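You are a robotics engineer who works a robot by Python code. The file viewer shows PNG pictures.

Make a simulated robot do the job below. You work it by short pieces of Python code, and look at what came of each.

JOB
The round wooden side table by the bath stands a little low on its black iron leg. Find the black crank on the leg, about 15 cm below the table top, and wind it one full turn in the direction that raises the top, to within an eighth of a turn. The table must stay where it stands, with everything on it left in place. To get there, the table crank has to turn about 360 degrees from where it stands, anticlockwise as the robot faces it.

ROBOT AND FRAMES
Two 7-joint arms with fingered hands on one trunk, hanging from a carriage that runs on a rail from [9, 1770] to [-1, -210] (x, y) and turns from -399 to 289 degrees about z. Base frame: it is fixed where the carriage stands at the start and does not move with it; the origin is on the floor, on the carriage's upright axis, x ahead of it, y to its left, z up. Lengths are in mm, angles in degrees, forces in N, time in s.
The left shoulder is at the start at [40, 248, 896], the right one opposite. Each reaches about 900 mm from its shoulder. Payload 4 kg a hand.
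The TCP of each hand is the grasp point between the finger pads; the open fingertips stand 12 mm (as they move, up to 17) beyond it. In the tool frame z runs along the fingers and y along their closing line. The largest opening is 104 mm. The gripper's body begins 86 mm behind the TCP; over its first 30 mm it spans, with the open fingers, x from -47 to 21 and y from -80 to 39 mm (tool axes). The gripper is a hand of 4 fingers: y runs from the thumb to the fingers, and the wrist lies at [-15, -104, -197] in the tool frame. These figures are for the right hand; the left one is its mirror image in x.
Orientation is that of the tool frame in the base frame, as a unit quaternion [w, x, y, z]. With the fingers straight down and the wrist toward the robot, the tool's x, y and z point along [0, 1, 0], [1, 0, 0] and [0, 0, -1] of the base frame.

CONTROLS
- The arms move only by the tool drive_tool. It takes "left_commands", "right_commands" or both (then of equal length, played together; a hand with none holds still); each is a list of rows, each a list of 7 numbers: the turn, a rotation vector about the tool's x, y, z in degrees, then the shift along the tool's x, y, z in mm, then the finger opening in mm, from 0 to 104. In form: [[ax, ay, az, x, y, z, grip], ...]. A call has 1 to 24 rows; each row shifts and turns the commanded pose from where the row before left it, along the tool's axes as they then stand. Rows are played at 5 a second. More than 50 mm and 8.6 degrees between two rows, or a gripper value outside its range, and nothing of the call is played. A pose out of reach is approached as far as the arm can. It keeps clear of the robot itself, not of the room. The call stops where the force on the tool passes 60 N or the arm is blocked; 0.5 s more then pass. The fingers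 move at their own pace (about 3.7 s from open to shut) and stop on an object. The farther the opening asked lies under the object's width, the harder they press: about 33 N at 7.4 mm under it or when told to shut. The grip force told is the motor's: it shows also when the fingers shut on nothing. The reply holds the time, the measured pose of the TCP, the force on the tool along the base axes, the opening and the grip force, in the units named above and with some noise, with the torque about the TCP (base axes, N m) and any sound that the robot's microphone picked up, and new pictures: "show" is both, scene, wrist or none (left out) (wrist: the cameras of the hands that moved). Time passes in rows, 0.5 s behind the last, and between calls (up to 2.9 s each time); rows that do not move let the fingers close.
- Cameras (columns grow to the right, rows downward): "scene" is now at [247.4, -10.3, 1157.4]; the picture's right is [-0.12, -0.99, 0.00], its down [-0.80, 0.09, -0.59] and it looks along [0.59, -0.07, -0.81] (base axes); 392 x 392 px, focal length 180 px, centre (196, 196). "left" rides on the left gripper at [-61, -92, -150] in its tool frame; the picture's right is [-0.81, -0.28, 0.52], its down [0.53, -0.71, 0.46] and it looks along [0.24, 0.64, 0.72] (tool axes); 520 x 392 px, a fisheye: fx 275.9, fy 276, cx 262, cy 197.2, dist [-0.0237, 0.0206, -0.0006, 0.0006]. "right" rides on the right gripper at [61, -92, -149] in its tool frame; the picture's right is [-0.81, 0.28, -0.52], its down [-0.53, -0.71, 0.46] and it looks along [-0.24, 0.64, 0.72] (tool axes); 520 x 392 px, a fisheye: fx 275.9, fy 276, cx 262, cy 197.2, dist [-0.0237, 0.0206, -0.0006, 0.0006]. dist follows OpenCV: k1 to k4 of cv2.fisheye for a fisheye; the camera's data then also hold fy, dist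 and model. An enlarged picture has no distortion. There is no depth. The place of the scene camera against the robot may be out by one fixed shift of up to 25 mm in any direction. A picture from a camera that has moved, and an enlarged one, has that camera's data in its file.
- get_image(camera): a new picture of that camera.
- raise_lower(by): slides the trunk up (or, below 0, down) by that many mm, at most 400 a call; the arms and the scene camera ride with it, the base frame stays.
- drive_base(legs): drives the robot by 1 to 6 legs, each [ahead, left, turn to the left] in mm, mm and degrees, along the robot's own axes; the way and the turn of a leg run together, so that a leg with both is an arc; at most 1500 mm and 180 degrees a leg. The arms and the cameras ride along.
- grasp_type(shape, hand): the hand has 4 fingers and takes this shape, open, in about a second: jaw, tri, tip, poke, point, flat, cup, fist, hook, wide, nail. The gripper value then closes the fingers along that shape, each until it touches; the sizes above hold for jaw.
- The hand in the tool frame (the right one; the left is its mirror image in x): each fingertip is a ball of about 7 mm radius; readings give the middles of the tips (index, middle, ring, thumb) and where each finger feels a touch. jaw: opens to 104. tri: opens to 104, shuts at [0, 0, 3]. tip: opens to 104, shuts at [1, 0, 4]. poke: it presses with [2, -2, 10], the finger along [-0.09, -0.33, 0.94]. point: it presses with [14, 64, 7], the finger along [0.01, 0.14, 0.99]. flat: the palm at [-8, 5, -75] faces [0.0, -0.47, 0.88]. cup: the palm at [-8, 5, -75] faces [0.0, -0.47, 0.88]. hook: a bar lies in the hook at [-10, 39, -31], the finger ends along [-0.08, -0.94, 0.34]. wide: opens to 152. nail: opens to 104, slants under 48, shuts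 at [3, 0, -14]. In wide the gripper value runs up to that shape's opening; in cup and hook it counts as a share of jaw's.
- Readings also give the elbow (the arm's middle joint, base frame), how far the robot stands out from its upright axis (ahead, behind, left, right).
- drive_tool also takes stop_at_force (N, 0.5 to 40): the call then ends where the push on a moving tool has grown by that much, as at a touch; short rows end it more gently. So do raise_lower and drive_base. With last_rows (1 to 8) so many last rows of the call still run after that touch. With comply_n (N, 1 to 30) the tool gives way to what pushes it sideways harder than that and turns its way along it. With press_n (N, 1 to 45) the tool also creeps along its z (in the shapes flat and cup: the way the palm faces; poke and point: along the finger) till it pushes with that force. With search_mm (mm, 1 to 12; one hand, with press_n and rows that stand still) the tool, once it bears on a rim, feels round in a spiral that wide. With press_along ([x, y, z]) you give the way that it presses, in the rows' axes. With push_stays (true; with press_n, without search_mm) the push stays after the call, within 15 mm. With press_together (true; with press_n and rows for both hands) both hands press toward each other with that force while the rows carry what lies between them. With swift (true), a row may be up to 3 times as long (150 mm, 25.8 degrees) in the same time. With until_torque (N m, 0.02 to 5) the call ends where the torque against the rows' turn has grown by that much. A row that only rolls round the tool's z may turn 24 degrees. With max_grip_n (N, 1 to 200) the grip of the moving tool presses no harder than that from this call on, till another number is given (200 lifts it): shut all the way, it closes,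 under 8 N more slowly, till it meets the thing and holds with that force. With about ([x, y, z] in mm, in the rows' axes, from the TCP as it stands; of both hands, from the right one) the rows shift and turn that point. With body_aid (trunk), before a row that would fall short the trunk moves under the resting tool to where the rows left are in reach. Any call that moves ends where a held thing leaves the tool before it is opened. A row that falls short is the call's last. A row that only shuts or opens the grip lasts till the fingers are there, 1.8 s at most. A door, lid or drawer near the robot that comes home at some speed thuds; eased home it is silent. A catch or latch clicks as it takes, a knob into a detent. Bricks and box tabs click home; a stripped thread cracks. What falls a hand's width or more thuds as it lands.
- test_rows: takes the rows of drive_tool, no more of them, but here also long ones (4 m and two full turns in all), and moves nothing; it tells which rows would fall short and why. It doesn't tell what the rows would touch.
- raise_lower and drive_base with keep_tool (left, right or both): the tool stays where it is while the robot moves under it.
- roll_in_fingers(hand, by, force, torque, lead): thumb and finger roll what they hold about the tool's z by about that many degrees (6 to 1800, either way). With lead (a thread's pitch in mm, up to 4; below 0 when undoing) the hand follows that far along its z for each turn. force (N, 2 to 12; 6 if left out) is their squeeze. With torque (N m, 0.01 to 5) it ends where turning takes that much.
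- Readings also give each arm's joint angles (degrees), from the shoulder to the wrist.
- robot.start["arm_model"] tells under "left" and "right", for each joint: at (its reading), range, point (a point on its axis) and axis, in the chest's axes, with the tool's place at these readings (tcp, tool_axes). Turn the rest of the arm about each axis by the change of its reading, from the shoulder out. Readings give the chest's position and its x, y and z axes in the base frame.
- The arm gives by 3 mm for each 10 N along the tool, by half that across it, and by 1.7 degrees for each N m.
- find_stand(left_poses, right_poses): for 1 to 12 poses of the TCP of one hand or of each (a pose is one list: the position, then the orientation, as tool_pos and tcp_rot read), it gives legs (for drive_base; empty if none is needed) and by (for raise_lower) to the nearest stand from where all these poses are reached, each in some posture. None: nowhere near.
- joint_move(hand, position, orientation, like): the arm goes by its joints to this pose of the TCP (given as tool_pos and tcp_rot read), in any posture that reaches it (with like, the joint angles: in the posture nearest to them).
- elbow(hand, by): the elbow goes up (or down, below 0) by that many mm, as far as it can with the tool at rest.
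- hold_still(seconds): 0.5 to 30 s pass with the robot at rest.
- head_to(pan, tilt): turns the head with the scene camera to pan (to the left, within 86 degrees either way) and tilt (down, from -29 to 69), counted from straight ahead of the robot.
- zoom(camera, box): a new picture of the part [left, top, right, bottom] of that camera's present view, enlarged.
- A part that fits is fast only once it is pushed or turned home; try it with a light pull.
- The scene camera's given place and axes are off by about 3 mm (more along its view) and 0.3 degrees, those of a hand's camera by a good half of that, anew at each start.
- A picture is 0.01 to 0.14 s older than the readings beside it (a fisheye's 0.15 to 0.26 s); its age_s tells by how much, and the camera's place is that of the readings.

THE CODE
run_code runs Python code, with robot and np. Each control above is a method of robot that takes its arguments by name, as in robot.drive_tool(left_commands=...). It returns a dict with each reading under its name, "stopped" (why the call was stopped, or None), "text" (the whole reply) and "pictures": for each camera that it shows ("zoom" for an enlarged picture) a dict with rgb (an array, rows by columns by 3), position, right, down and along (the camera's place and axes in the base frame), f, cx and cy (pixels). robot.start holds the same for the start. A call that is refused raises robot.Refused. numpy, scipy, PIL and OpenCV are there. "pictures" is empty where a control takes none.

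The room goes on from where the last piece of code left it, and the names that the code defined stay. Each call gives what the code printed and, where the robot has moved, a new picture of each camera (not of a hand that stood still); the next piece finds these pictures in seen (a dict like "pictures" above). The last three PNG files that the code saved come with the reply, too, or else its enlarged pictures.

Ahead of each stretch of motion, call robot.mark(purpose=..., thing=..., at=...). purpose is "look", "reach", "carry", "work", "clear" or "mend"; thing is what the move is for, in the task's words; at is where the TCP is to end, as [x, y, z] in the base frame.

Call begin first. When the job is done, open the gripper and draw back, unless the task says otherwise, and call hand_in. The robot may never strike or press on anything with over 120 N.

Request:
begin()

```text
The code runs in /workdir/runs/start0.
clock: 0.0
left_tool_pos: [456.8, 58.4, 514.7]
left_tcp_rot: [0.0, 0.707, 0.707, 0.0]
left_contact_force: [-1.1, 0.5, -0.5]
left_moment: [0.0, -0.02, 0.02]
left_width: 104.0
left_finger_force: 0.1
left_shape: jaw
left_fingertips: [[-6.1, 57.5, 3.2], [10.9, 58.9, 3.9], [27.7, 59.8, -0.5], [-0.1, -58.7, 1.9]]
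left_joint angles: [9.7, 13.3, -39.0, 118.0, -7.5, -88.7, 40.5]
left_elbow: [116.2, 302.9, 584.2]
right_tool_pos: [419.1, -284.6, 463.5]
right_tcp_rot: [0.0, 0.707, 0.708, 0.0]
right_contact_force: [0.1, 0.3, -0.1]
right_moment: [0.0, 0.01, -0.01]
right_width: 104.0
right_finger_force: 0.1
right_shape: jaw
right_fingertips: [[6.3, 58.5, 2.3], [-11.3, 59.2, 3.4], [-27.3, 59.3, -0.1], [0.5, -58.6, 2.2]]
right_joint angles: [-14.0, 48.0, -14.8, 125.5, 16.6, -62.3, 40.2]
right_elbow: [15.6, -483.6, 672.1]
trunk travel left (down, up): [-18.0, 745.0]
robot x, y, heading: [1.8, 0.2, -0.2]
stands out: [532.0, 94.0, 375.0, 567.0]
chest position: [-0.9, -0.4, 895.7]
chest axes: [[1.0, 0.0, 0.0], [0.0, 1.0, 0.0], [0.0, 0.0, 1.0]]
head pan, tilt: [-6.7, 53.9]
at 0 s; pictures: scene, right, left
```

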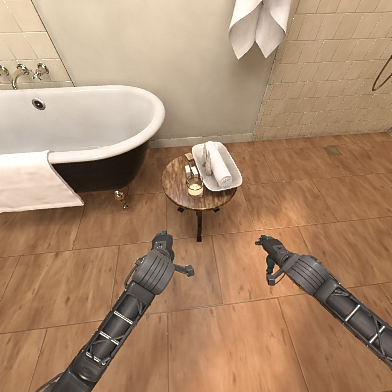

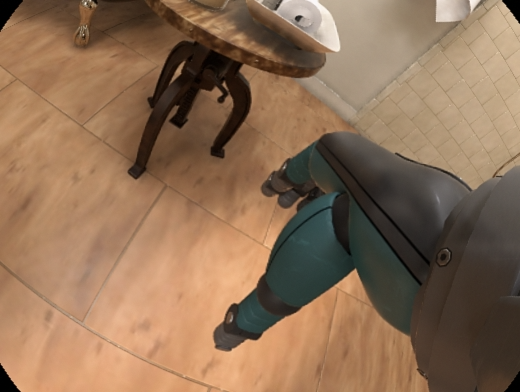

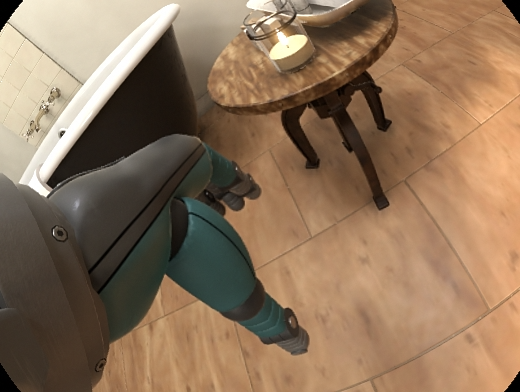

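```python
print(robot.start.keys())
for k,v in robot.start['pictures'].items():
    print(k,{a:b for a,b in v.items() if a!='rgb'})
print(robot.start['arm_model'])
z1=robot.zoom(camera='right',box=[130,20,280,170])
z2=robot.zoom(camera='left',box=[270,50,410,190])
z3=robot.zoom(camera='scene',box=[145,135,260,250])
for z in (z1,z2,z3):
    print({a:b for a,b in z['pictures']['zoom'].items() if a!='rgb'}, z['pictures']['zoom']['rgb'].shape)
```

```text
dict_keys(['stopped', 'text', 'clock', 'left_tool_pos', 'left_tcp_rot', 'left_contact_force', 'left_moment', 'left_width', 'left_finger_force', 'left_shape', 'left_fingertips', 'left_joint angles', 'left_elbow', 'right_tool_pos', 'right_tcp_rot', 'right_contact_force', 'right_moment', 'right_width', 'right_finger_force', 'right_shape', 'right_fingertips', 'right_joint angles', 'right_elbow', 'trunk travel left (down, up)', 'robot x, y, heading', 'stands out', 'chest position', 'chest axes', 'head pan, tilt', 'pictures', 'arm_model'])
scene {'position': array([ 247.4,  -10.3, 1157.4]), 'right': array([-0.1167, -0.9932,  0.    ]), 'down': array([-0.8025,  0.0943, -0.5891]), 'along': array([ 0.5851, -0.0688, -0.8081]), 'f': 180.1, 'cx': 196.0, 'cy': 196.0, 'age_s': 0.025}
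right {'position': array([ 326.9, -221.6,  613.7]), 'right': array([ 0.2758, -0.8097,  0.5181]), 'down': array([-0.7131, -0.5338, -0.4545]), 'along': array([ 0.6446, -0.2441, -0.7246]), 'f': 275.9, 'cx': 262.0, 'cy': 197.2, 'fy': 276.0, 'dist': array([-0.0237,  0.0206, -0.0006,  0.0006]), 'model': 'fisheye', 'age_s': 0.176}
left {'position': array([364.5,  -3.1, 664.9]), 'right': array([-0.2749, -0.8109, -0.5166]), 'down': array([-0.714 ,  0.5321, -0.4551]), 'along': array([ 0.6439,  0.2438, -0.7252]), 'f': 275.9, 'cx': 262.0, 'cy': 197.2, 'fy': 276.0, 'dist': array([-0.0237,  0.0206, -0.0006,  0.0006]), 'model': 'fisheye', 'age_s': 0.174}
{'left': {'at': [9.65, 13.33, -39.04, 118.0, -7.46, -88.69, 40.5], 'range': [[-66.0, 170.0], [-23.0, 147.0], [-147.0, 147.0], [2.0, 144.0], [-164.0, 164.0], [-115.0, 115.0], [-172.0, 172.0]], 'point': [[40.0, 176.5, 0.0], [40.0, 248.3, 0.0], [55.9, 270.7, -93.4], [117.2, 304.2, -311.7], [202.9, 228.6, -288.5], [351.3, 73.4, -183.6], [384.4, 73.4, -227.6]], 'axis': [[0.0, -1.0, 0.0], [0.9859, 0.0, 0.1676], [-0.1631, -0.2305, 0.9593], [-0.5909, -0.7558, -0.2821], [-0.621, 0.6494, -0.4389], [-0.5191, -0.7603, -0.3904], [-0.6013, 0.0002, 0.7991]], 'slides': [False, False, False, False, False, False, False], 'tcp': [455.7, 58.3, -380.9], 'tool_axes': [[0.0002, 1.0, -0.0001], [1.0, -0.0002, -0.0007], [-0.0007, -0.0001, -1.0]]}, 'right': {'at': [-14.04, 48.03, -14.83, 125.55, 16.61, -62.31, 40.16], 'range': [[-66.0, 170.0], [-23.0, 147.0], [-147.0, 147.0], [2.0, 144.0], [-164.0, 164.0], [-115.0, 115.0], [-172.0, 172.0]], 'point': [[40.0, -176.5, 0.0], [40.0, -248.3, 0.0], [24.2, -320.6, -63.1], [14.8, -484.3, -223.4], [118.9, -435.5, -243.0], [314.8, -298.9, -234.4], [347.9, -298.9, -278.3]], 'axis': [[0.0, -1.0, 0.0], [-0.9701, 0.0, 0.2426],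 [-0.1622, -0.7435, -0.6488], [0.4226, -0.6465, 0.6352], [0.8198, 0.5715, 0.0362], [0.5154, -0.764, 0.3882], [0.6019, 0.0003, -0.7986]], 'slides': [False, False, False, False, False, False, False], 'tcp': [419.3, -283.9, -431.6], 'tool_axes': [[-0.0006, 1.0, -0.0001], [1.0, 0.0006, 0.0001], [0.0001, -0.0001, -1.0]]}}
{'position': array([ 326.9, -221.6,  613.7]), 'right': array([ 0.2758, -0.8097,  0.5181]), 'down': array([-0.7131, -0.5338, -0.4545]), 'along': array([ 0.6446, -0.2441, -0.7246]), 'f': 705.7, 'cx': 452.5, 'cy': 589.8, 'age_s': 0.176} (520, 520, 3)
{'position': array([364.5,  -3.1, 664.9]), 'right': array([-0.2749, -0.8109, -0.5166]), 'down': array([-0.714 ,  0.5321, -0.4551]), 'along': array([ 0.6439,  0.2438, -0.7252]), 'f': 803.0, 'cx': -23.5, 'cy': 540.2, 'age_s': 0.174} (520, 520, 3)
{'position': array([ 247.4,  -10.3, 1157.4]), 'right': array([-0.1167, -0.9932,  0.    ]), 'down': array([-0.8025,  0.0943, -0.5891]), 'along': array([ 0.5851, -0.0688, -0.8081]), 'f': 613.7, 'cx': 173.8, 'cy': 207.9, 'age_s': 0.025} (392, 392, 3)
at 0 s; pictures: 002_zoom.png, 003_zoom.png, 004_zoom.png
```

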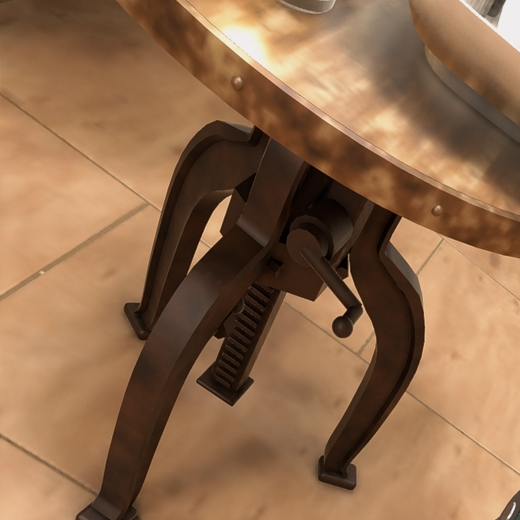

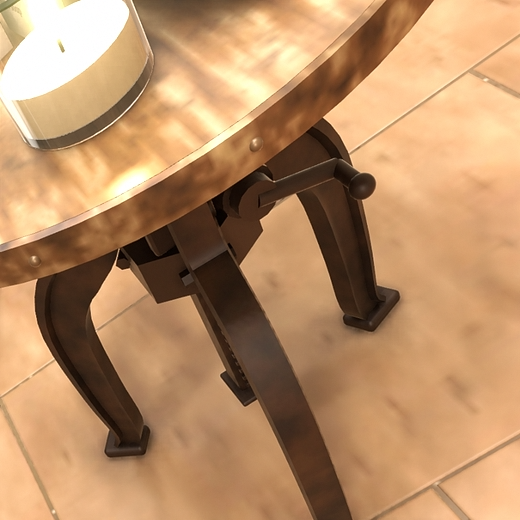

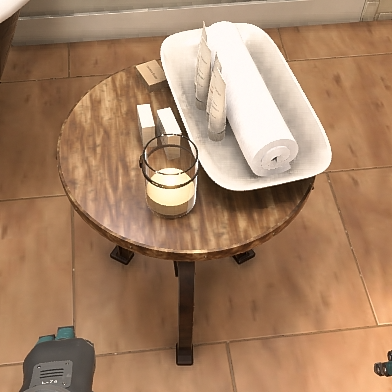

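```python
from PIL import Image
import cv2
zr=robot.zoom(camera='right',box=[195,60,245,110])['pictures']['zoom']
zl=robot.zoom(camera='left',box=[325,65,385,125])['pictures']['zoom']
def save(p,name,g=0.55,s=2):
    im=(255*(p['rgb']/255.)**g).astype(np.uint8)
    im=cv2.resize(im,None,fx=s,fy=s,interpolation=cv2.INTER_CUBIC)
    Image.fromarray(im).save(name)
save(zr,'zr.png');save(zl,'zl.png')
for z in (zr,zl): print({a:b for a,b in z.items() if a!='rgb'})
```

```text
{'position': array([ 326.9, -221.6,  613.7]), 'right': array([ 0.2758, -0.8097,  0.5181]), 'down': array([-0.7131, -0.5338, -0.4545]), 'along': array([ 0.6446, -0.2441, -0.7246]), 'f': 1939.8, 'cx': 586.5, 'cy': 1120.3, 'age_s': 0.176}
{'position': array([364.5,  -3.1, 664.9]), 'right': array([-0.2749, -0.8109, -0.5166]), 'down': array([-0.714 ,  0.5321, -0.4551]), 'along': array([ 0.6439,  0.2438, -0.7252]), 'f': 1773.5, 'cx': -419.3, 'cy': 1004.5, 'age_s': 0.174}
at 0 s; pictures: zr.png, zl.png
```

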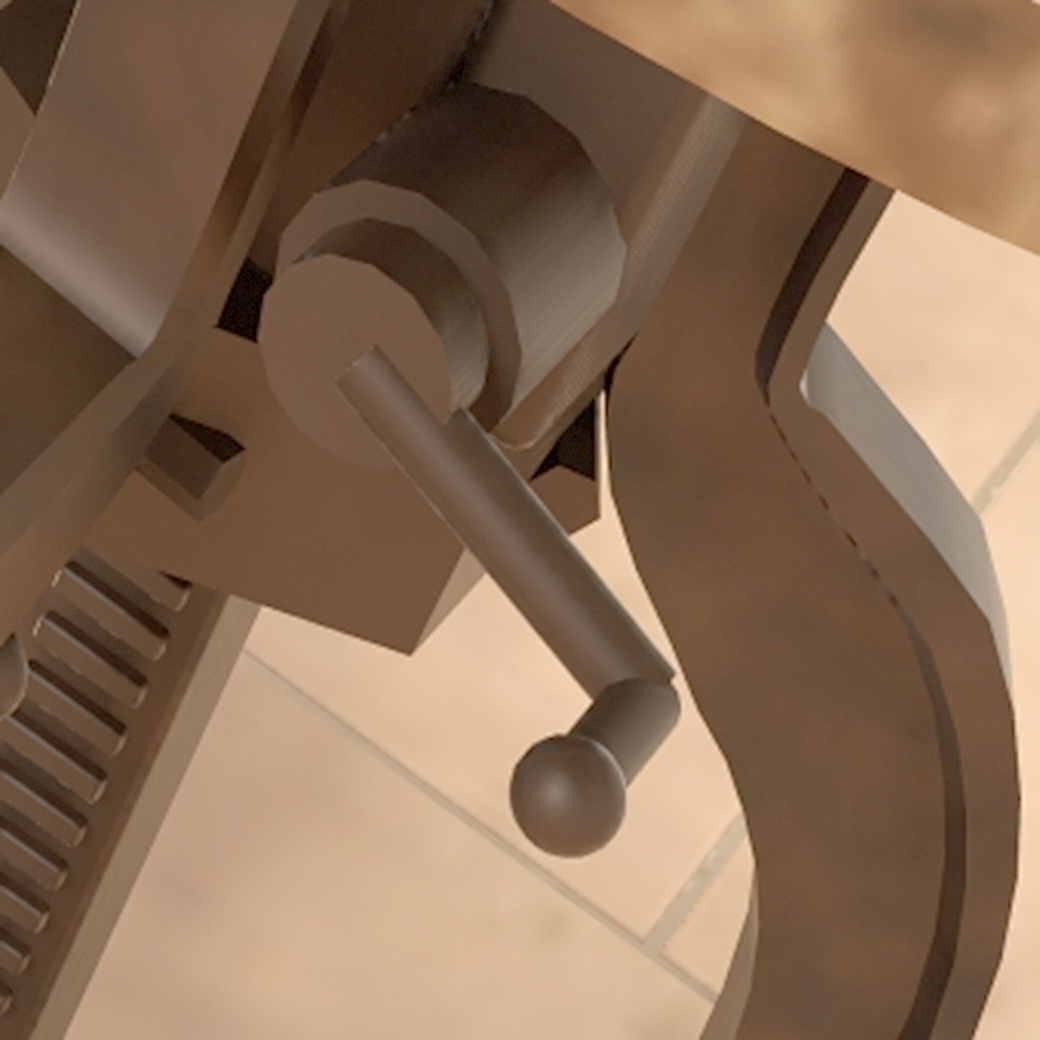

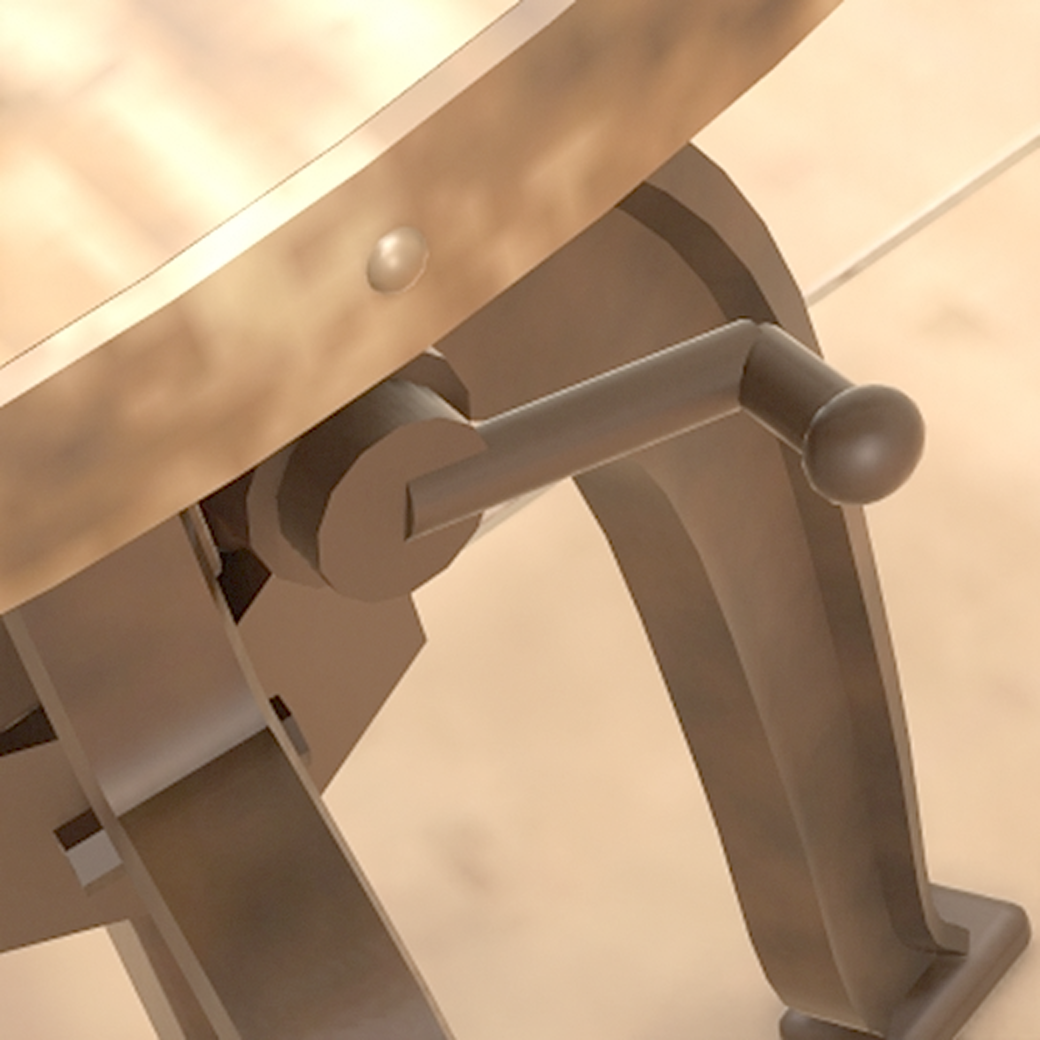

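```python
np.set_printoptions(precision=2,suppress=True)
def ray(p,u,v,s=1):
    u=(u+0.5)/s-0.5 if s!=1 else u; v=(v+0.5)/s-0.5 if s!=1 else v
    d=p['along']+p['right']*(u-p['cx'])/p['f']+p['down']*(v-p['cy'])/p['f']
    return np.array(p['position']),d/np.linalg.norm(d)
def tri(*rs):
    A=np.zeros((3,3));b=np.zeros(3)
    for o,d in rs:
        M=np.eye(3)-np.outer(d,d);A+=M;b+=M@o
    x=np.linalg.solve(A,b)
    return x,[round(float(np.linalg.norm(np.cross(x-o,d))),2) for o,d in rs]
def proj(p,X,s=1):
    d=np.array(X)-p['position']
    z=d@p['along']
    u=p['cx']+p['f']*(d@p['right'])/z; v=p['cy']+p['f']*(d@p['down'])/z
    return np.stack([(u+.5)*s-.5,(v+.5)*s-.5],-1)
ball,e=tri(ray(zr,568,795,2),ray(zl,863,444,2));print('ball',ball,e)
hub,e=tri(ray(zr,357,362,2),ray(zl,403,510,2));print('hub',hub,e)
elb,e=tri(ray(zr,642,700,2),ray(zl,762,362,2));print('elb',elb,e)
print('corner',tri(ray(zr,411,654,2),ray(zl,426,638,2)))
print('ball dia',115/2/zr['f']*((ball-zr['position'])@zr['along']))
Z1=z1['pictures']['zoom'];Z2=z2['pictures']['zoom'];Z3=z3['pictures']['zoom']
print('rivet',tri(ray(Z1,237,82),ray(Z2,255,144)))
print('foot R',tri(ray(Z1,337,475),ray(Z2,371,310)))
print('foot L',tri(ray(Z1,138,320),ray(Z2,127,442)))
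print('rack',tri(ray(Z1,232,404),ray(Z2,245,404)))
def onz(r,z):
    o,d=r;return o+d*(z-o[2])/d[2]
print(onz(ray(Z3,184,355),5),onz(ray(Z3,243,257),5),onz(ray(Z3,122,255),5))
```

```text
ball [ 753.49 -181.77  301.33] [0.38, 0.38]
hub [ 778.49 -132.15  316.78] [0.32, 0.32]
elb [ 776.73 -181.8   303.1 ] [0.19, 0.19]
corner (array([ 831.09, -145.5 ,  248.11]), [0.42, 0.42])
ball dia 14.572195714291523
rivet (array([ 660.13, -101.51,  441.48]), [0.27, 0.27])
foot R (array([ 919.84, -242.13,    4.34]), [0.11, 0.11])
foot L (array([928.15,  19.82,  25.53]), [2.63, 2.63])
rack (array([ 917.17, -100.77,   -0.57]), [5.65, 5.65])
[721.82 -86.42   5.  ] [ 931.56 -243.75    5.  ] [967.7   19.77   5.  ]
at 0 s; pictures: none, as the robot has not moved
```

```python
ar=robot.zoom(camera='right',box=[120,40,260,180])['pictures']['zoom']
al=robot.zoom(camera='left',box=[280,80,420,220])['pictures']['zoom']
br=robot.zoom(camera='right',box=[140,0,345,205])['pictures']['zoom']
bl=robot.zoom(camera='left',box=[200,0,405,205])['pictures']['zoom']
save(ar,'ar.png',0.6);save(al,'al.png',0.6)
im=np.hstack([br['rgb'],bl['rgb']])[:330]
Image.fromarray(cv2.resize(im,None,fx=2,fy=2,interpolation=cv2.INTER_CUBIC)).save('b.png')
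```

```text
at 0 s; pictures: ar.png, al.png
```

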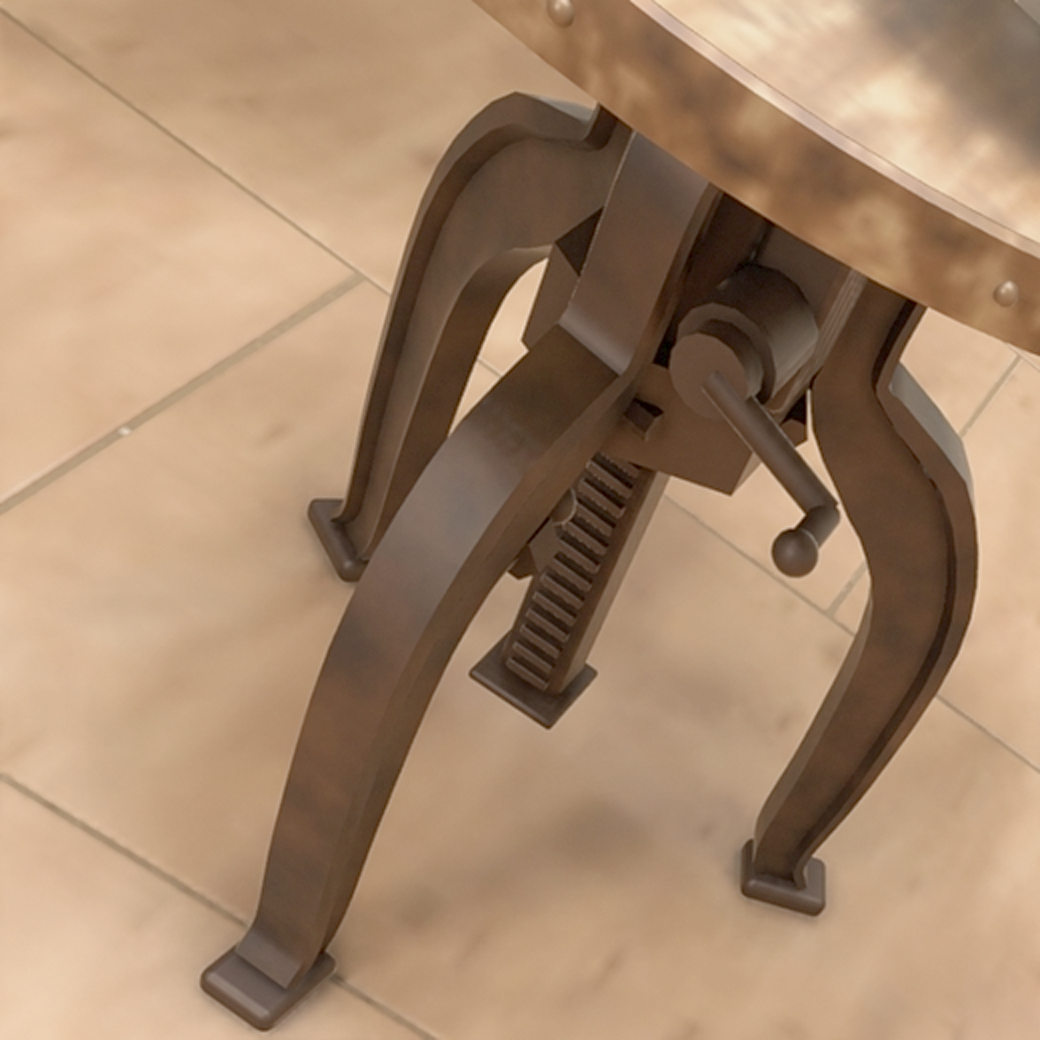

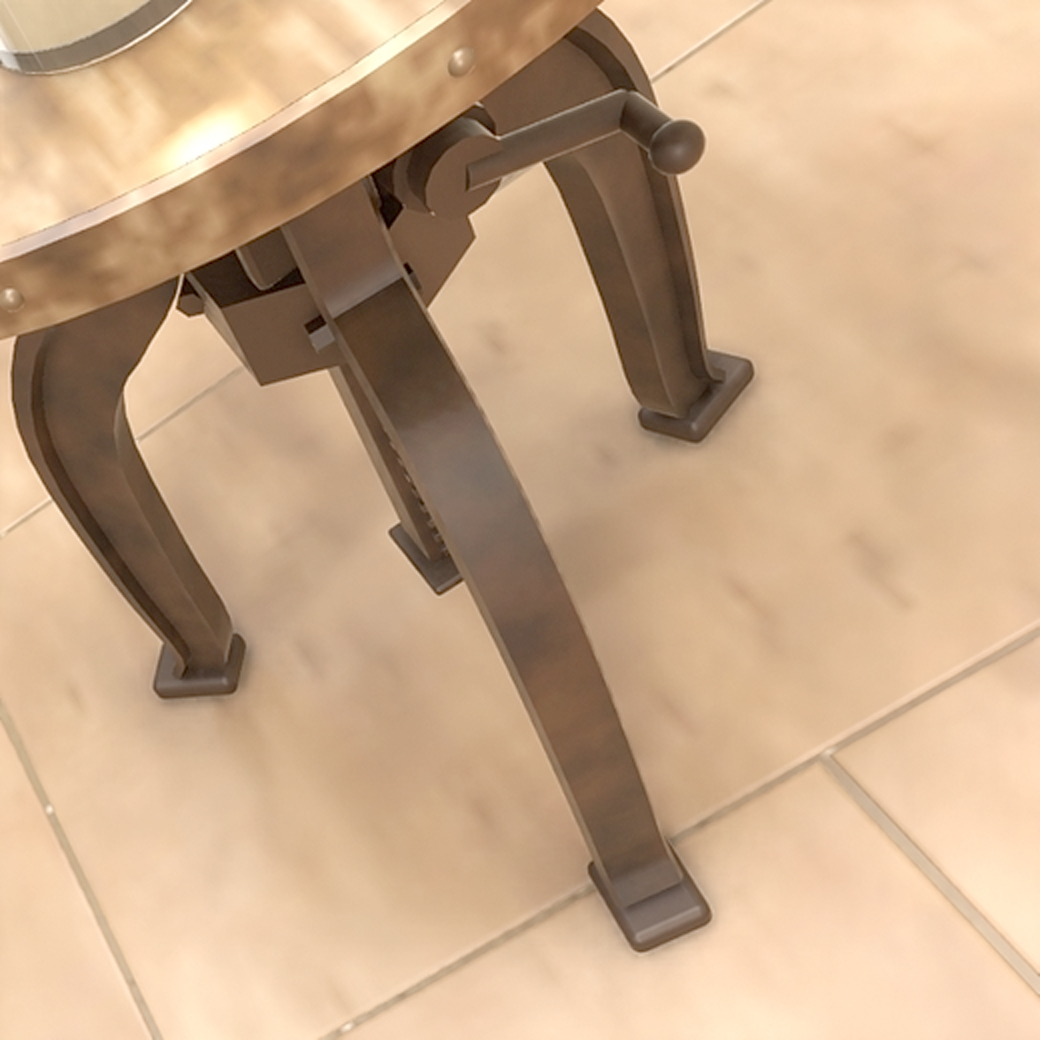

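View /workdir/runs/start0/b.png

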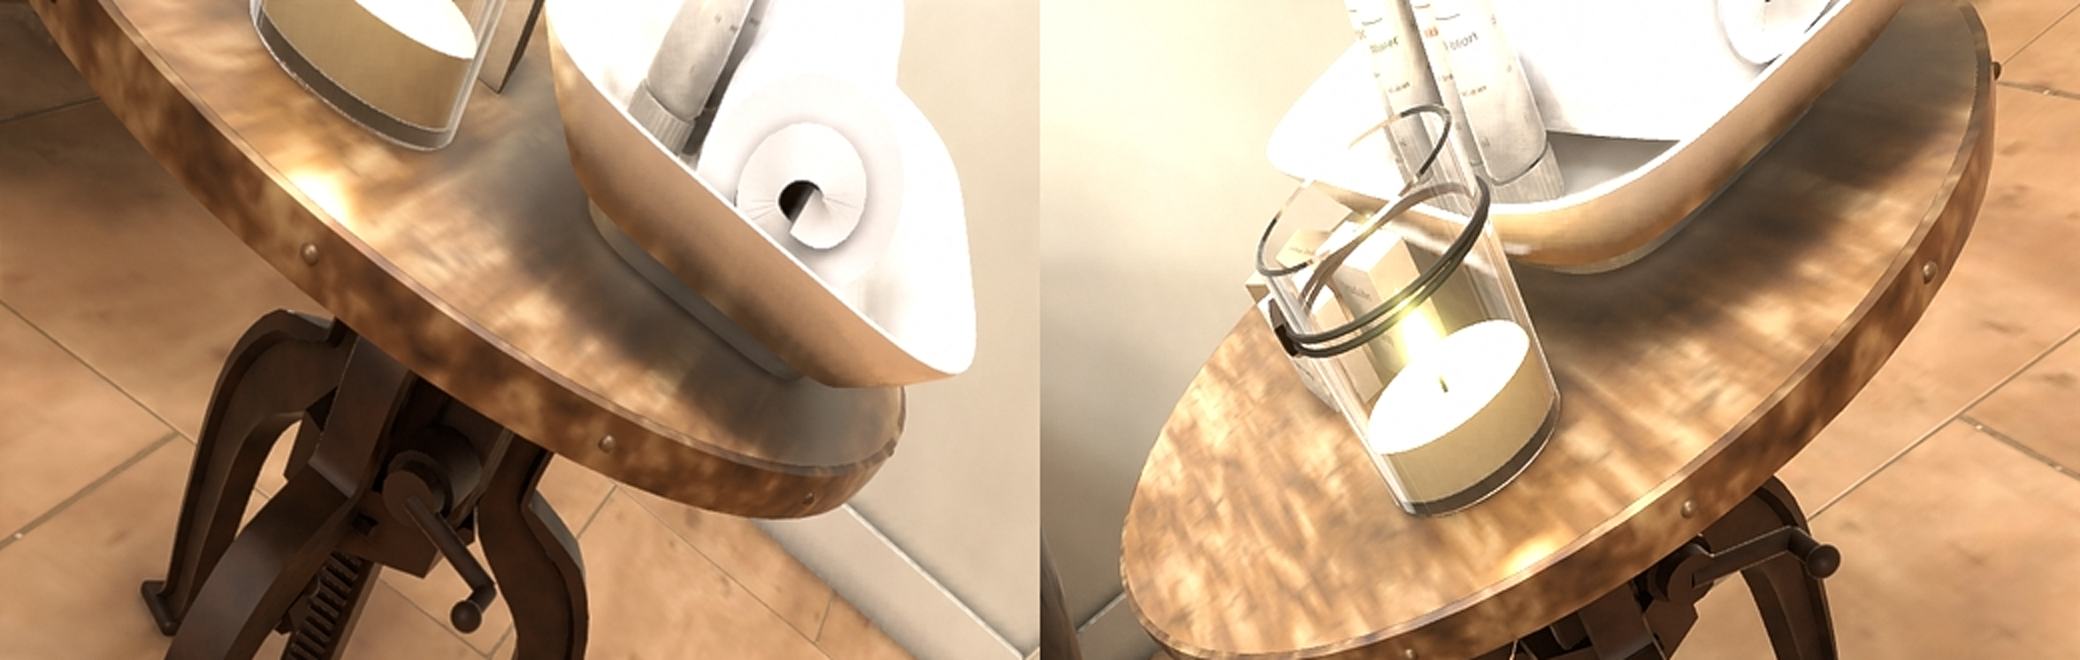

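```python
from scipy.optimize import least_squares
from scipy.spatial.transform import Rotation as Rot
print('rivet2',tri(ray(br,607,443,2),ray(bl,1930-1040,271,2)))
print('rivet3',tri(ray(br,809,499,2),ray(bl,1996-1040,70,2)))
print('rivet1',tri(ray(br,310,253,2),ray(bl,1689-1040,508,2)))
print('leg knee L',tri(ray(ar,558,322,2),ray(al,331,320,2)),'R',tri(ray(ar,622,376,2),ray(al,404,276,2)))
print('block L',tri(ray(ar,524,345,2),ray(al,262,385,2)),'R',tri(ray(ar,731,494,2),ray(al,475,237,2)))
print('foot L',tri(ray(ar,235,947,2),ray(al,624,908,2)),'R',tri(ray(ar,286,988,2),ray(al,682,881,2)))
# rim bottom
rb=[(br,u,v) for u,v in [(30,0),(100,98),(200,203),(335,316),(430,385),(550,451),(680,503),(770,519),(840,507)]]+[(bl,u-1040,v) for u,v in [(1520,635),(1640,573),(1770,473),(1880,362),(1950,262),(1987,180)]]
def f(x):
    return [np.linalg.norm(onz(ray(p,u,v,2),x[2])[:2]-x[:2])-x[3] for p,u,v in rb]
r=least_squares(f,[860,-100,430,200]);print('rim bottom',r.x,r.fun)
# hub circle
hr=[(262,330),(268,290),(305,258),(335,254),(375,266),(413,297),(440,340),(452,385),(395,466),(365,468),(330,458),(297,425),(270,380)]
hl=[(318,545),(327,500),(355,460),(395,430),(440,416),(475,425),(487,445),(482,515),(455,560),(410,592),(365,600),(330,585)]
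def axis(a,b): return np.array([np.cos(a)*np.cos(b),np.sin(a)*np.cos(b),np.sin(b)])
def f(x,fix=False):
    n=axis(x[3],0 if fix else x[4]);res=[]
    for p,L in((zr,hr),(zl,hl)):
        for u,v in L:
            o,d=ray(p,u,v,2);X=o+d*((x[:3]-o)@n)/(d@n);res.append(np.linalg.norm(X-x[:3])-x[5])
    return res
for fx in (False,True):
    r=least_squares(f,[*hub,0,0,15],args=(fx,));print('hub',r.x[:3],np.degrees(r.x[3:5]),r.x[5],np.std(r.fun))
# leg edge: right edge of the front leg's outer face
La=np.array([(622,376),(560,430),(510,490),(470,550),(425,630),(390,700),(360,790),(330,890),(305,955)],float)
Lb=np.array([(404,276),(440,345),(480,415),(520,495),(560,580),(595,665),(630,765),(660,835),(680,875)],float)
t=np.linspace(0,len(Lb)-1,400);Lbi=np.c_[np.interp(t,range(len(Lb)),Lb[:,0]),np.interp(t,range(len(Lb)),Lb[:,1])]
for a in La:
    c=[tri(ray(ar,*a,2),ray(al,*b,2)) for b in Lbi]
    print(min(c,key=lambda q:q[1][0]))
```

```text
rivet2 (array([ 684.53, -200.38,  442.21]), [0.38, 0.38])
rivet3 (array([ 755.48, -272.61,  442.34]), [0.49, 0.49])
rivet1 (array([ 660.15, -101.73,  441.47]), [0.28, 0.28])
leg knee L (array([787.39, -82.41, 293.41]), [0.16, 0.16]) R (array([ 783.89, -107.04,  294.02]), [0.19, 0.19])
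block L (array([834.61, -60.21, 244.84]), [0.61, 0.61]) R (array([ 831.03, -145.22,  248.32]), [0.2, 0.2])
foot L (array([698.05, -73.25,  25.24]), [0.45, 0.45]) R (array([696.67, -97.31,  22.02]), [0.2, 0.2])
rim bottom [ 863.09 -101.89  427.46  197.92] [ 0.39  0.73  0.48  0.05  1.52  0.09 -0.39 -0.7  -0.19 -1.82  0.24 -1.12
 -0.82 -0.13  1.68]
hub [ 778.22 -132.19  316.63] [-0.89 -0.59] 12.861188554709601 0.38706997954534406
hub [ 778.26 -132.2   316.6 ] [ -0.91 374.  ] 12.91566470468355 0.3886542992919438
(array([ 783.54, -107.03,  293.99]), [0.05, 0.05])
(array([ 756.7 , -102.85,  283.26]), [0.05, 0.05])
(array([ 736.68, -100.92,  268.74]), [0.05, 0.05])
(array([724.33, -99.55, 250.2 ]), [0.05, 0.05])
(array([712.37, -98.36, 221.64]), [0.05, 0.05])
(array([705.37, -97.34, 192.41]), [0.04, 0.04])
(array([705.17, -97.29, 144.09]), [0.15, 0.15])
(array([707.32, -97.81,  80.62]), [0.03, 0.03])
(array([703.17, -98.03,  39.7 ]), [0.06, 0.06])
at 0 s; pictures: none, as the robot has not moved
```

```python
def plane_of(p,a,b,s=2):
    o,d1=ray(p,*a,s);_,d2=ray(p,*b,s);n=np.cross(d1,d2);return o,n/np.linalg.norm(n)
def line3(P,Q):
    d=np.cross(P[1],Q[1]);return d/np.linalg.norm(d)
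print('leg face R edge dir',line3(plane_of(ar,(628,365),(710,185)),plane_of(al,(402,272),(360,185))))
print('leg face L edge dir',line3(plane_of(ar,(570,300),(635,132)),plane_of(al,(322,305),(286,226))))
def frame(yaw):
    n=np.array([np.cos(np.radians(yaw)),np.sin(np.radians(yaw)),0]);up=np.array([0,0,1.]);rt=np.cross(n,up);return n,rt,up
n,rt,up=frame(-6);H=np.array([778.25,-132.2,316.6])
def loc(X): d=np.array(X)-H;return np.array([d@rt,d@up,d@n])
for nm,X in dict(ball=ball,elb=elb,kL=[787.39,-82.41,293.41],kR=[783.89,-107.04,294.02],l2=[756.7,-102.85,283.26],l3=[736.68,-100.92,268.74],c=[863.1,-101.9,427.5]).items(): print(nm,loc(X))
cr=robot.zoom(camera='right',box=[180,50,240,110])['pictures']['zoom']
cl=robot.zoom(camera='left',box=[315,70,375,130])['pictures']['zoom']
for p,nm in((cr,'cr.png'),(cl,'cl.png')):
    im=cv2.resize((255*(p['rgb']/255.)**.55).astype(np.uint8),None,fx=2,fy=2,interpolation=cv2.INTER_CUBIC)
    for dep,col in((3.5,(255,0,0)),(-20,(0,200,0))):
        for a in range(0,360,10):
            X=H+dep*n+51.5*(rt*np.cos(np.radians(a))+up*np.sin(np.radians(a)))
            cv2.circle(im,tuple(int(v) for v in proj(p,X,2)),3,col,-1)
    Image.fromarray(im).save(nm)
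```

```text
leg face R edge dir [-0.19 -0.01 -0.98]
leg face L edge dir [-0.03  0.01 -1.  ]
ball [ 51.88 -15.27 -19.44]
elb [ 49.49 -13.5    3.67]
kL [-50.47 -23.19   3.89]
kR [-25.61 -22.58   2.98]
l2 [-26.94 -33.34 -24.5 ]
l3 [-26.76 -47.86 -44.61]
c [-39.   110.9   81.22]
at 0 s; pictures: cr.png, cl.png
```

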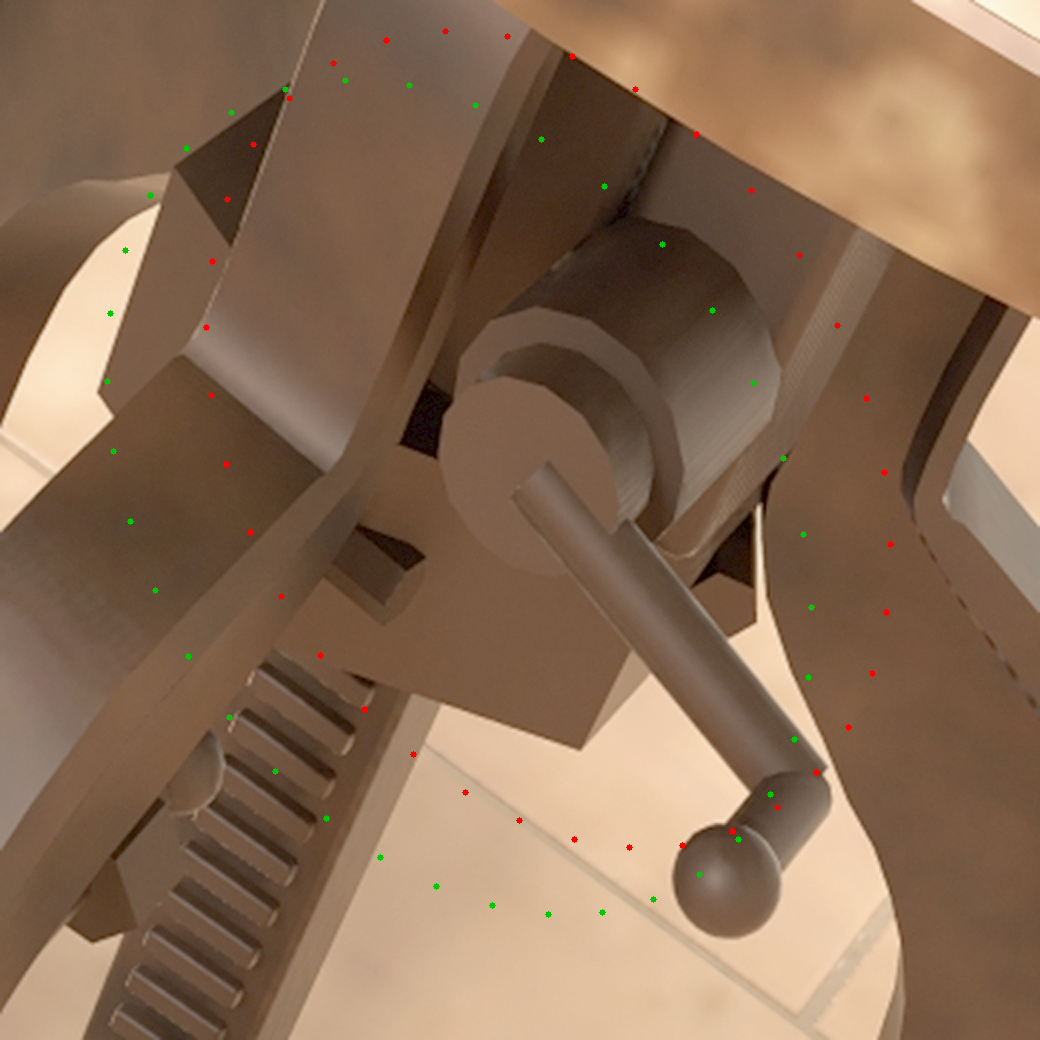

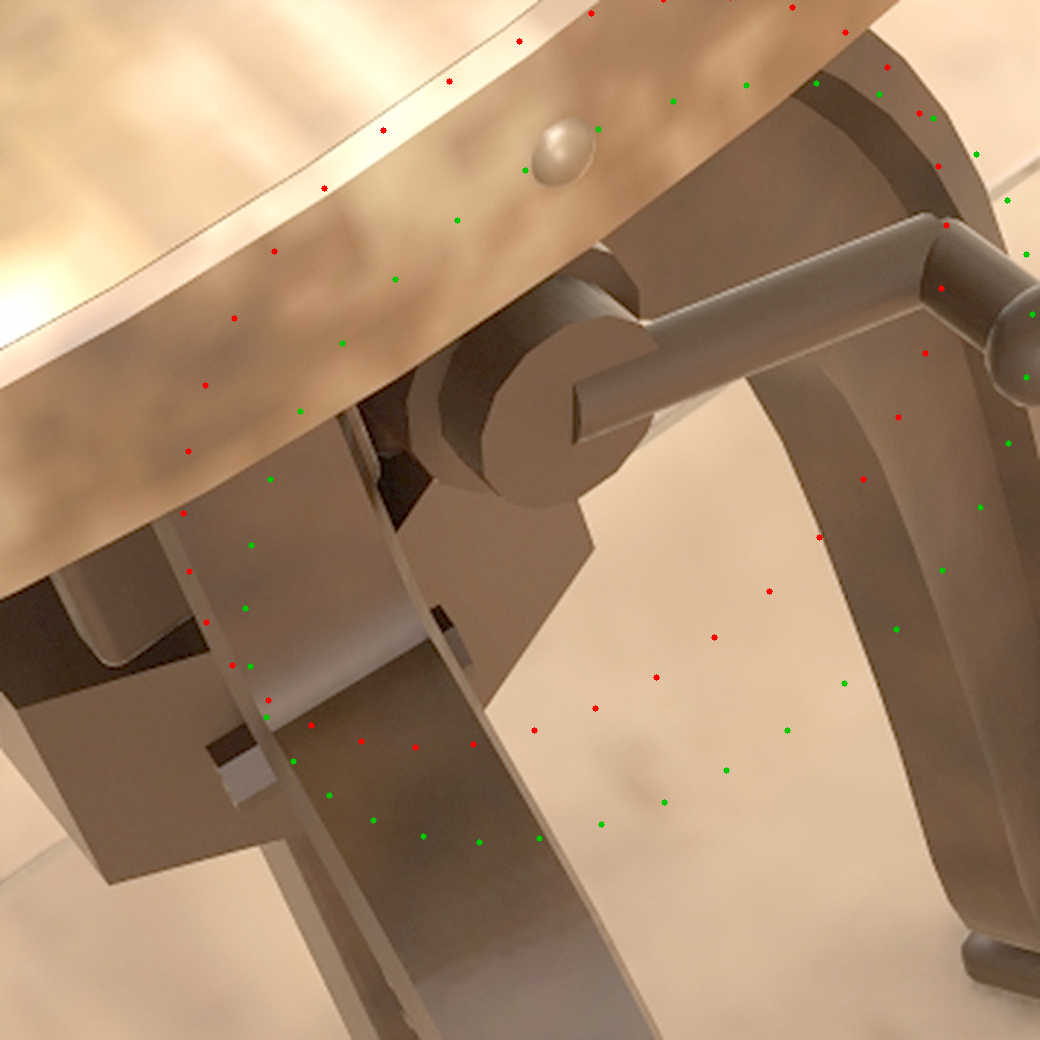

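```python
def onplane(r,X0,nn):
    o,d=r;return o+d*((X0-o)@nn)/(d@nn)
kR,_=tri(ray(cr,328,474,2),ray(cl,432,640,2));kL,_=tri(ray(cr,183,354,2),ray(cl,272,732,2))
print(loc(kR),loc(kL))
for uv in [(531,30),(490,110),(450,195),(400,315),(372,380),(343,456),(328,474),(200,600),(150,655),(75,735),(0,830)]: print('R',loc(onplane(ray(cr,*uv,2),kR,rt)))
for uv in [(325,0),(290,95),(232,245),(200,320),(183,354),(100,435),(0,533)]: print('L',loc(onplane(ray(cr,*uv,2),kL,rt)))
# back right leg seen from the side
C=np.array([866,-102.2,0]);a=np.radians(174+120);er=np.array([np.cos(a),np.sin(a),0]);et=np.cross(up,er)
print(et)
for uv in [(925,310),(893,362),(888,388),(897,398),(925,440),(950,490),(975,545),(972,610),(945,680),(880,780),(810,865)]:
    X=onplane(ray(ar,*uv,2),C-12.5*et,et);print((X-C)@er,X[2])
print('boss face',[loc(onplane(ray(cr,*uv,2),H+9*n,n)) for uv in[(458,372),(500,315),(540,308),(620,345),(675,430),(683,480)]])
print('arm dia',[ (np.linalg.norm(np.array(p)-q))/2/zr['f']*((H-zr['position'])@zr['along']) for p,q in [((470,545),(532,490)),((570,735),(625,785))]])
```

```text
[-25.83 -22.72   2.5 ] [-49.81 -22.74   2.88]
R [-25.83  43.64  10.1 ]
R [-25.83  32.98   7.44]
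R [-25.83  20.96   5.68]
R [-25.83   2.55   5.23]
R [-25.83  -7.75   4.67]
R [-25.83 -20.69   5.28]
R [-25.83 -22.69   2.63]
R [-25.83 -33.23 -23.25]
R [-25.83 -38.57 -32.42]
R [-25.83 -45.9  -46.28]
R [-25.83 -56.64 -58.39]
L [-49.81  29.69   6.98]
L [-49.81  16.07   6.75]
L [-49.81  -6.36   5.56]
L [-49.81 -17.82   4.02]
L [-49.81 -22.85   2.56]
L [-49.81 -30.05 -13.58]
L [-49.81 -38.61 -32.51]
[ 0.91  0.41 -0.  ]
66.58411551339057 323.5742680746855
65.60124666464269 300.46416991787936
68.64718080924997 290.3015136882565
73.40448759485454 288.2146615308971
90.79234279359912 277.3871070854583
109.89311672455536 262.1479779760551
131.54660314596708 243.6720460576082
146.96634546545963 213.4961219134451
155.68839491512057 172.90989868277285
158.37110313608352 101.6849105843612
154.20832966014916 28.901521298006514
boss face [array([-17.26,  -0.86,   9.  ]), array([-15.13,  10.1 ,   9.  ]), array([-10.74,  14.87,   9.  ]), array([ 0.62, 18.5 ,  9.  ]), array([11.75, 14.18,  9.  ]), array([15.55,  9.14,  9.  ])]
arm dia [np.float64(10.34810082654846), np.float64(9.280685048366818)]
at 0 s; pictures: none, as the robot has not moved
```

```python
AM=robot.start['arm_model']
def fk(hand,q):
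    m=AM[hand];R=np.eye(3);t=np.zeros(3);pts=[]
    for i in range(7):
        p=np.array(m['point'][i]);a=np.array(m['axis'][i]);pts.append(R@p+t)
        Ri=Rot.from_rotvec(a/np.linalg.norm(a)*np.radians(q[i]-m['at'][i])).as_matrix()
        t=t+R@(p-Ri@p);R=R@Ri
    return R@np.array(m['tcp'])+t,R@np.array(m['tool_axes']).T,pts
def ik(hand,P,R,chest,head,q0=None):
    Rc=Rot.from_euler('z',head,degrees=True).as_matrix();Pl=Rc.T@(P-chest);Rl=Rc.T@R
    m=AM[hand];rg=np.array(m['range']);q0=np.array(m['at'] if q0 is None else q0,float)
    def f(q):
        p,r,_=fk(hand,q);return np.r_[p-Pl,200*Rot.from_matrix(r@Rl.T).as_rotvec(),0.003*(q-q0)]
    r=least_squares(f,np.clip(q0,rg[:,0]+4,rg[:,1]-4),bounds=(rg[:,0]+3,rg[:,1]-3),max_nfev=60)
    return r.x,np.linalg.norm(r.fun[:6])
def orient(psi,fromright,fromup):
    # psi: where the thumb side (-y) points, as the robot sees it (0 right, 90 up); finger comes from the right / from above by these angles
    y=-(rt*np.cos(np.radians(psi))+up*np.sin(np.radians(psi)));R0=np.c_[np.cross(y,n),y,n]
    z=n-rt*np.tan(np.radians(fromright))-up*np.tan(np.radians(fromup));z/=np.linalg.norm(z)
    ax=np.cross(n,z);s=np.linalg.norm(ax)
    return (Rot.from_rotvec(ax/s*np.arcsin(s)).as_matrix() if s>1e-9 else np.eye(3))@R0
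def W(a,b,c): return H+a*rt+b*up+c*n
def handpts(hand):
    L=[((14,63,0),7),((13,58,-35),9),((10,32,-72),13),((-32,28,-75),14),((-30,28,-25),10),((-8,30,-22),10),((15,-10,-25),12),((10,-35,-70),17),((-14,-10,-98),30),((-14,-45,-120),36),((-15,-75,-158),45),((-15,-104,-197),52),((61,-92,-149),25)]
    P=np.array([l[0] for l in L],float);r=np.array([l[1] for l in L],float)
    if hand=='left':P[:,0]*=-1
    return P,r
TC=np.array([863.5,-102])
def d_top(X):
    dr=np.linalg.norm(X[:,:2]-TC,axis=1)-201;dz=427-X[:,2]
    return np.where((dr>0)&(dz>0),np.hypot(dr,dz),np.maximum(dr,dz))
prof=np.array([(110,10),(44,9),(20,5.5),(-21,5),(-22.7,2.6),(-33,-23.3),(-38.6,-32.4),(-46,-46),(-57,-57),(-95,-70),(-125,-77),(-300,-77),(-300,60),(110,60)],np.float32)
def d_leg(X):
    o=[]
    for x in X:
        a,b,c=loc(x);d1=abs(a+38)-12.4;d2=-cv2.pointPolygonTest(prof.reshape(-1,1,2),(float(b),float(c)),True)
        o.append(np.hypot(d1,d2) if d1>0 and d2>0 else max(d1,d2))
    return np.array(o)
tips=[W(r*np.cos(np.radians(a)),r*np.sin(np.radians(a)),0) for a,r in[(0,38),(90,32),(135,22),(180,21),(225,23),(270,32)]]
for hand in('left','right'):
    P,rr=handpts(hand)
    for psi in(-60,-30,0,30):
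        for fr,fu in((0,0),(0,15),(0,25),(15,15),(15,25),(15,35),(-15,15)):
            R=orient(psi,fr,fu);dt=dl=1e9
            for T in tips:
                X=T+(P-P[0])@R.T;dt=min(dt,(d_top(X)-rr).min());dl=min(dl,(d_leg(X)-rr)[2:].min())
            w=tips[-1]+R@(P[11]-P[0]);dz=878-w[2]
            sx=w[0]-np.sqrt(max(650**2-dz**2,0))
            if dt>10 and dl>5 and sx<250:print(hand,psi,fr,fu,'top %.0f leg %.0f'%(dt,dl),'wrist',w.round(),'shoulder x>=%.0f'%sx)
m=AM['left'];p=np.array(m['point']);print(np.linalg.norm(p[3]-p[1]),np.linalg.norm(p[5]-p[3]))
for e in(2,10,20,30,40):
    q=list(m['at']);q[3]=e;pt=fk('left',q)[2];print(e,np.linalg.norm(pt[5]-pt[1]))
```

```text
left 0 0 25 top 34 leg 31 wrist [ 571. -278.  342.] shoulder x>=204
left 0 15 35 top 17 leg 38 wrist [ 619. -324.  360.] shoulder x>=227
left 0 -15 15 top 45 leg 22 wrist [ 535. -218.  311.] shoulder x>=216
left 30 0 0 top 16 leg 41 wrist [ 566. -270.  343.] shoulder x>=197
right -30 0 25 top 12 leg 40 wrist [ 560. -269.  315.] shoulder x>=235
right 0 0 0 top 18 leg 37 wrist [ 565. -278.  314.] shoulder x>=242
325.94714295419124 352.81873533019757
2 676.9425740279511
10 678.7615835101594
20 676.3928689292064
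30 668.8845940581449
40 656.2941820492875
at 0 s; pictures: none, as the robot has not moved
```

```python
robot.mark(purpose='look',thing='room to the right before turning to the crank',at=[457,58,515])
r=robot.head_to(pan=-86,tilt=62)
p=r['pictures']['scene'];print({a:b for a,b in p.items() if a!='rgb'});side=p
save(p,'side.png',1.0)
```

```text
{'position': array([ 165.4,  -75.9, 1145.8]), 'right': array([-1.  , -0.07,  0.  ]), 'down': array([-0.06,  0.88, -0.47]), 'along': array([ 0.03, -0.47, -0.88]), 'f': 180.1, 'cx': 196.0, 'cy': 196.0, 'age_s': 0.017}
at 2 s; pictures: scene, side.png
```

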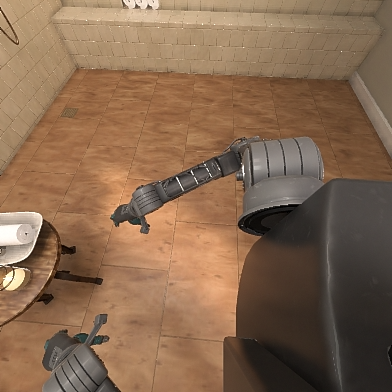

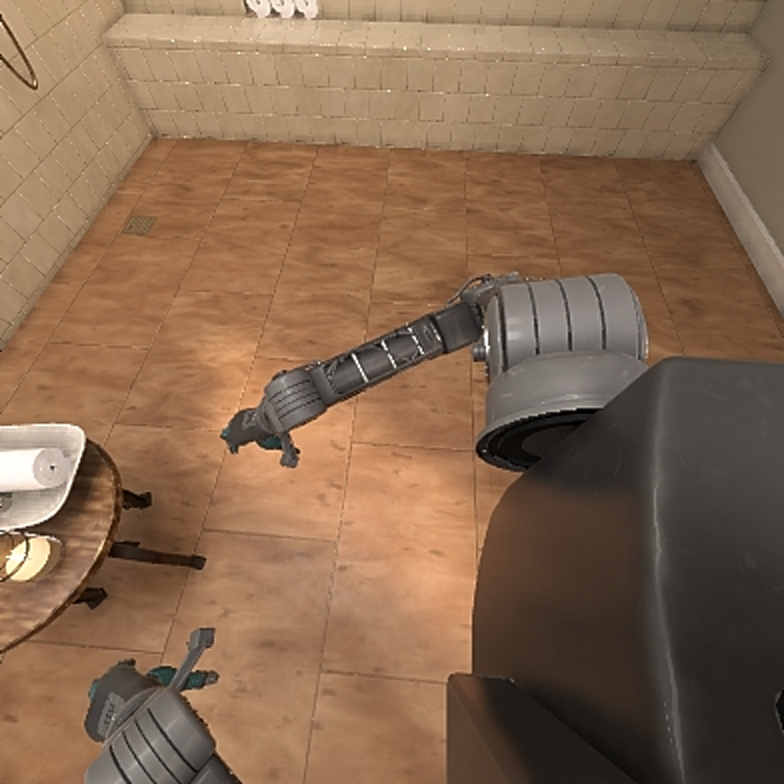

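```python
robot.mark(purpose='reach',thing='table crank',at=[700,-230,280])
r=robot.grasp_type(shape='point',hand='left');print(r['text'])
a=robot.zoom(camera='scene',box=[30,300,120,390])
b=robot.zoom(camera='left',box=[140,110,340,310])
```

```text
clock: 3.5
left_tool_pos: [456.6, 58.4, 514.7]
left_tcp_rot: [0.0, 0.707, 0.707, 0.0]
left_contact_force: [-0.1, -0.2, -0.4]
left_moment: [-0.01, 0.0, 0.0]
left_width: 0.0
left_finger_force: 0.1
left_shape: point
left_fingertips: [[-14.5, 63.3, 0.9], [9.6, -8.7, -51.7], [25.7, -10.3, -59.9], [-18.7, 33.4, -27.6]]
left_joint angles: [9.6, 13.3, -39.0, 118.0, -7.5, -88.7, 40.5]
left_elbow: [116.2, 302.9, 584.2]
right_tool_pos: [419.0, -284.5, 463.5]
right_tcp_rot: [0.0, 0.707, 0.708, 0.0]
right_contact_force: [0.2, -0.3, -0.7]
right_moment: [-0.02, 0.0, 0.01]
right_width: 104.0
right_finger_force: 0.0
right_shape: jaw
right_fingertips: [[6.3, 58.5, 2.3], [-11.3, 59.2, 3.4], [-27.3, 59.3, -0.1], [0.5, -58.6, 2.2]]
right_joint angles: [-14.0, 48.0, -14.8, 125.5, 16.6, -62.3, 40.2]
right_elbow: [15.6, -483.6, 672.1]
trunk travel left (down, up): [-18.0, 745.0]
robot x, y, heading: [1.8, 0.2, -0.2]
stands out: [529.0, 94.0, 375.0, 567.0]
chest position: [-1.0, -0.4, 895.7]
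chest axes: [[1.0, 0.0, 0.0], [0.0, 1.0, 0.0], [0.0, 0.0, 1.0]]
head pan, tilt: [-85.9, 62.0]
at 4 s; pictures: scene, left, 016_zoom.png, 017_zoom.png
```

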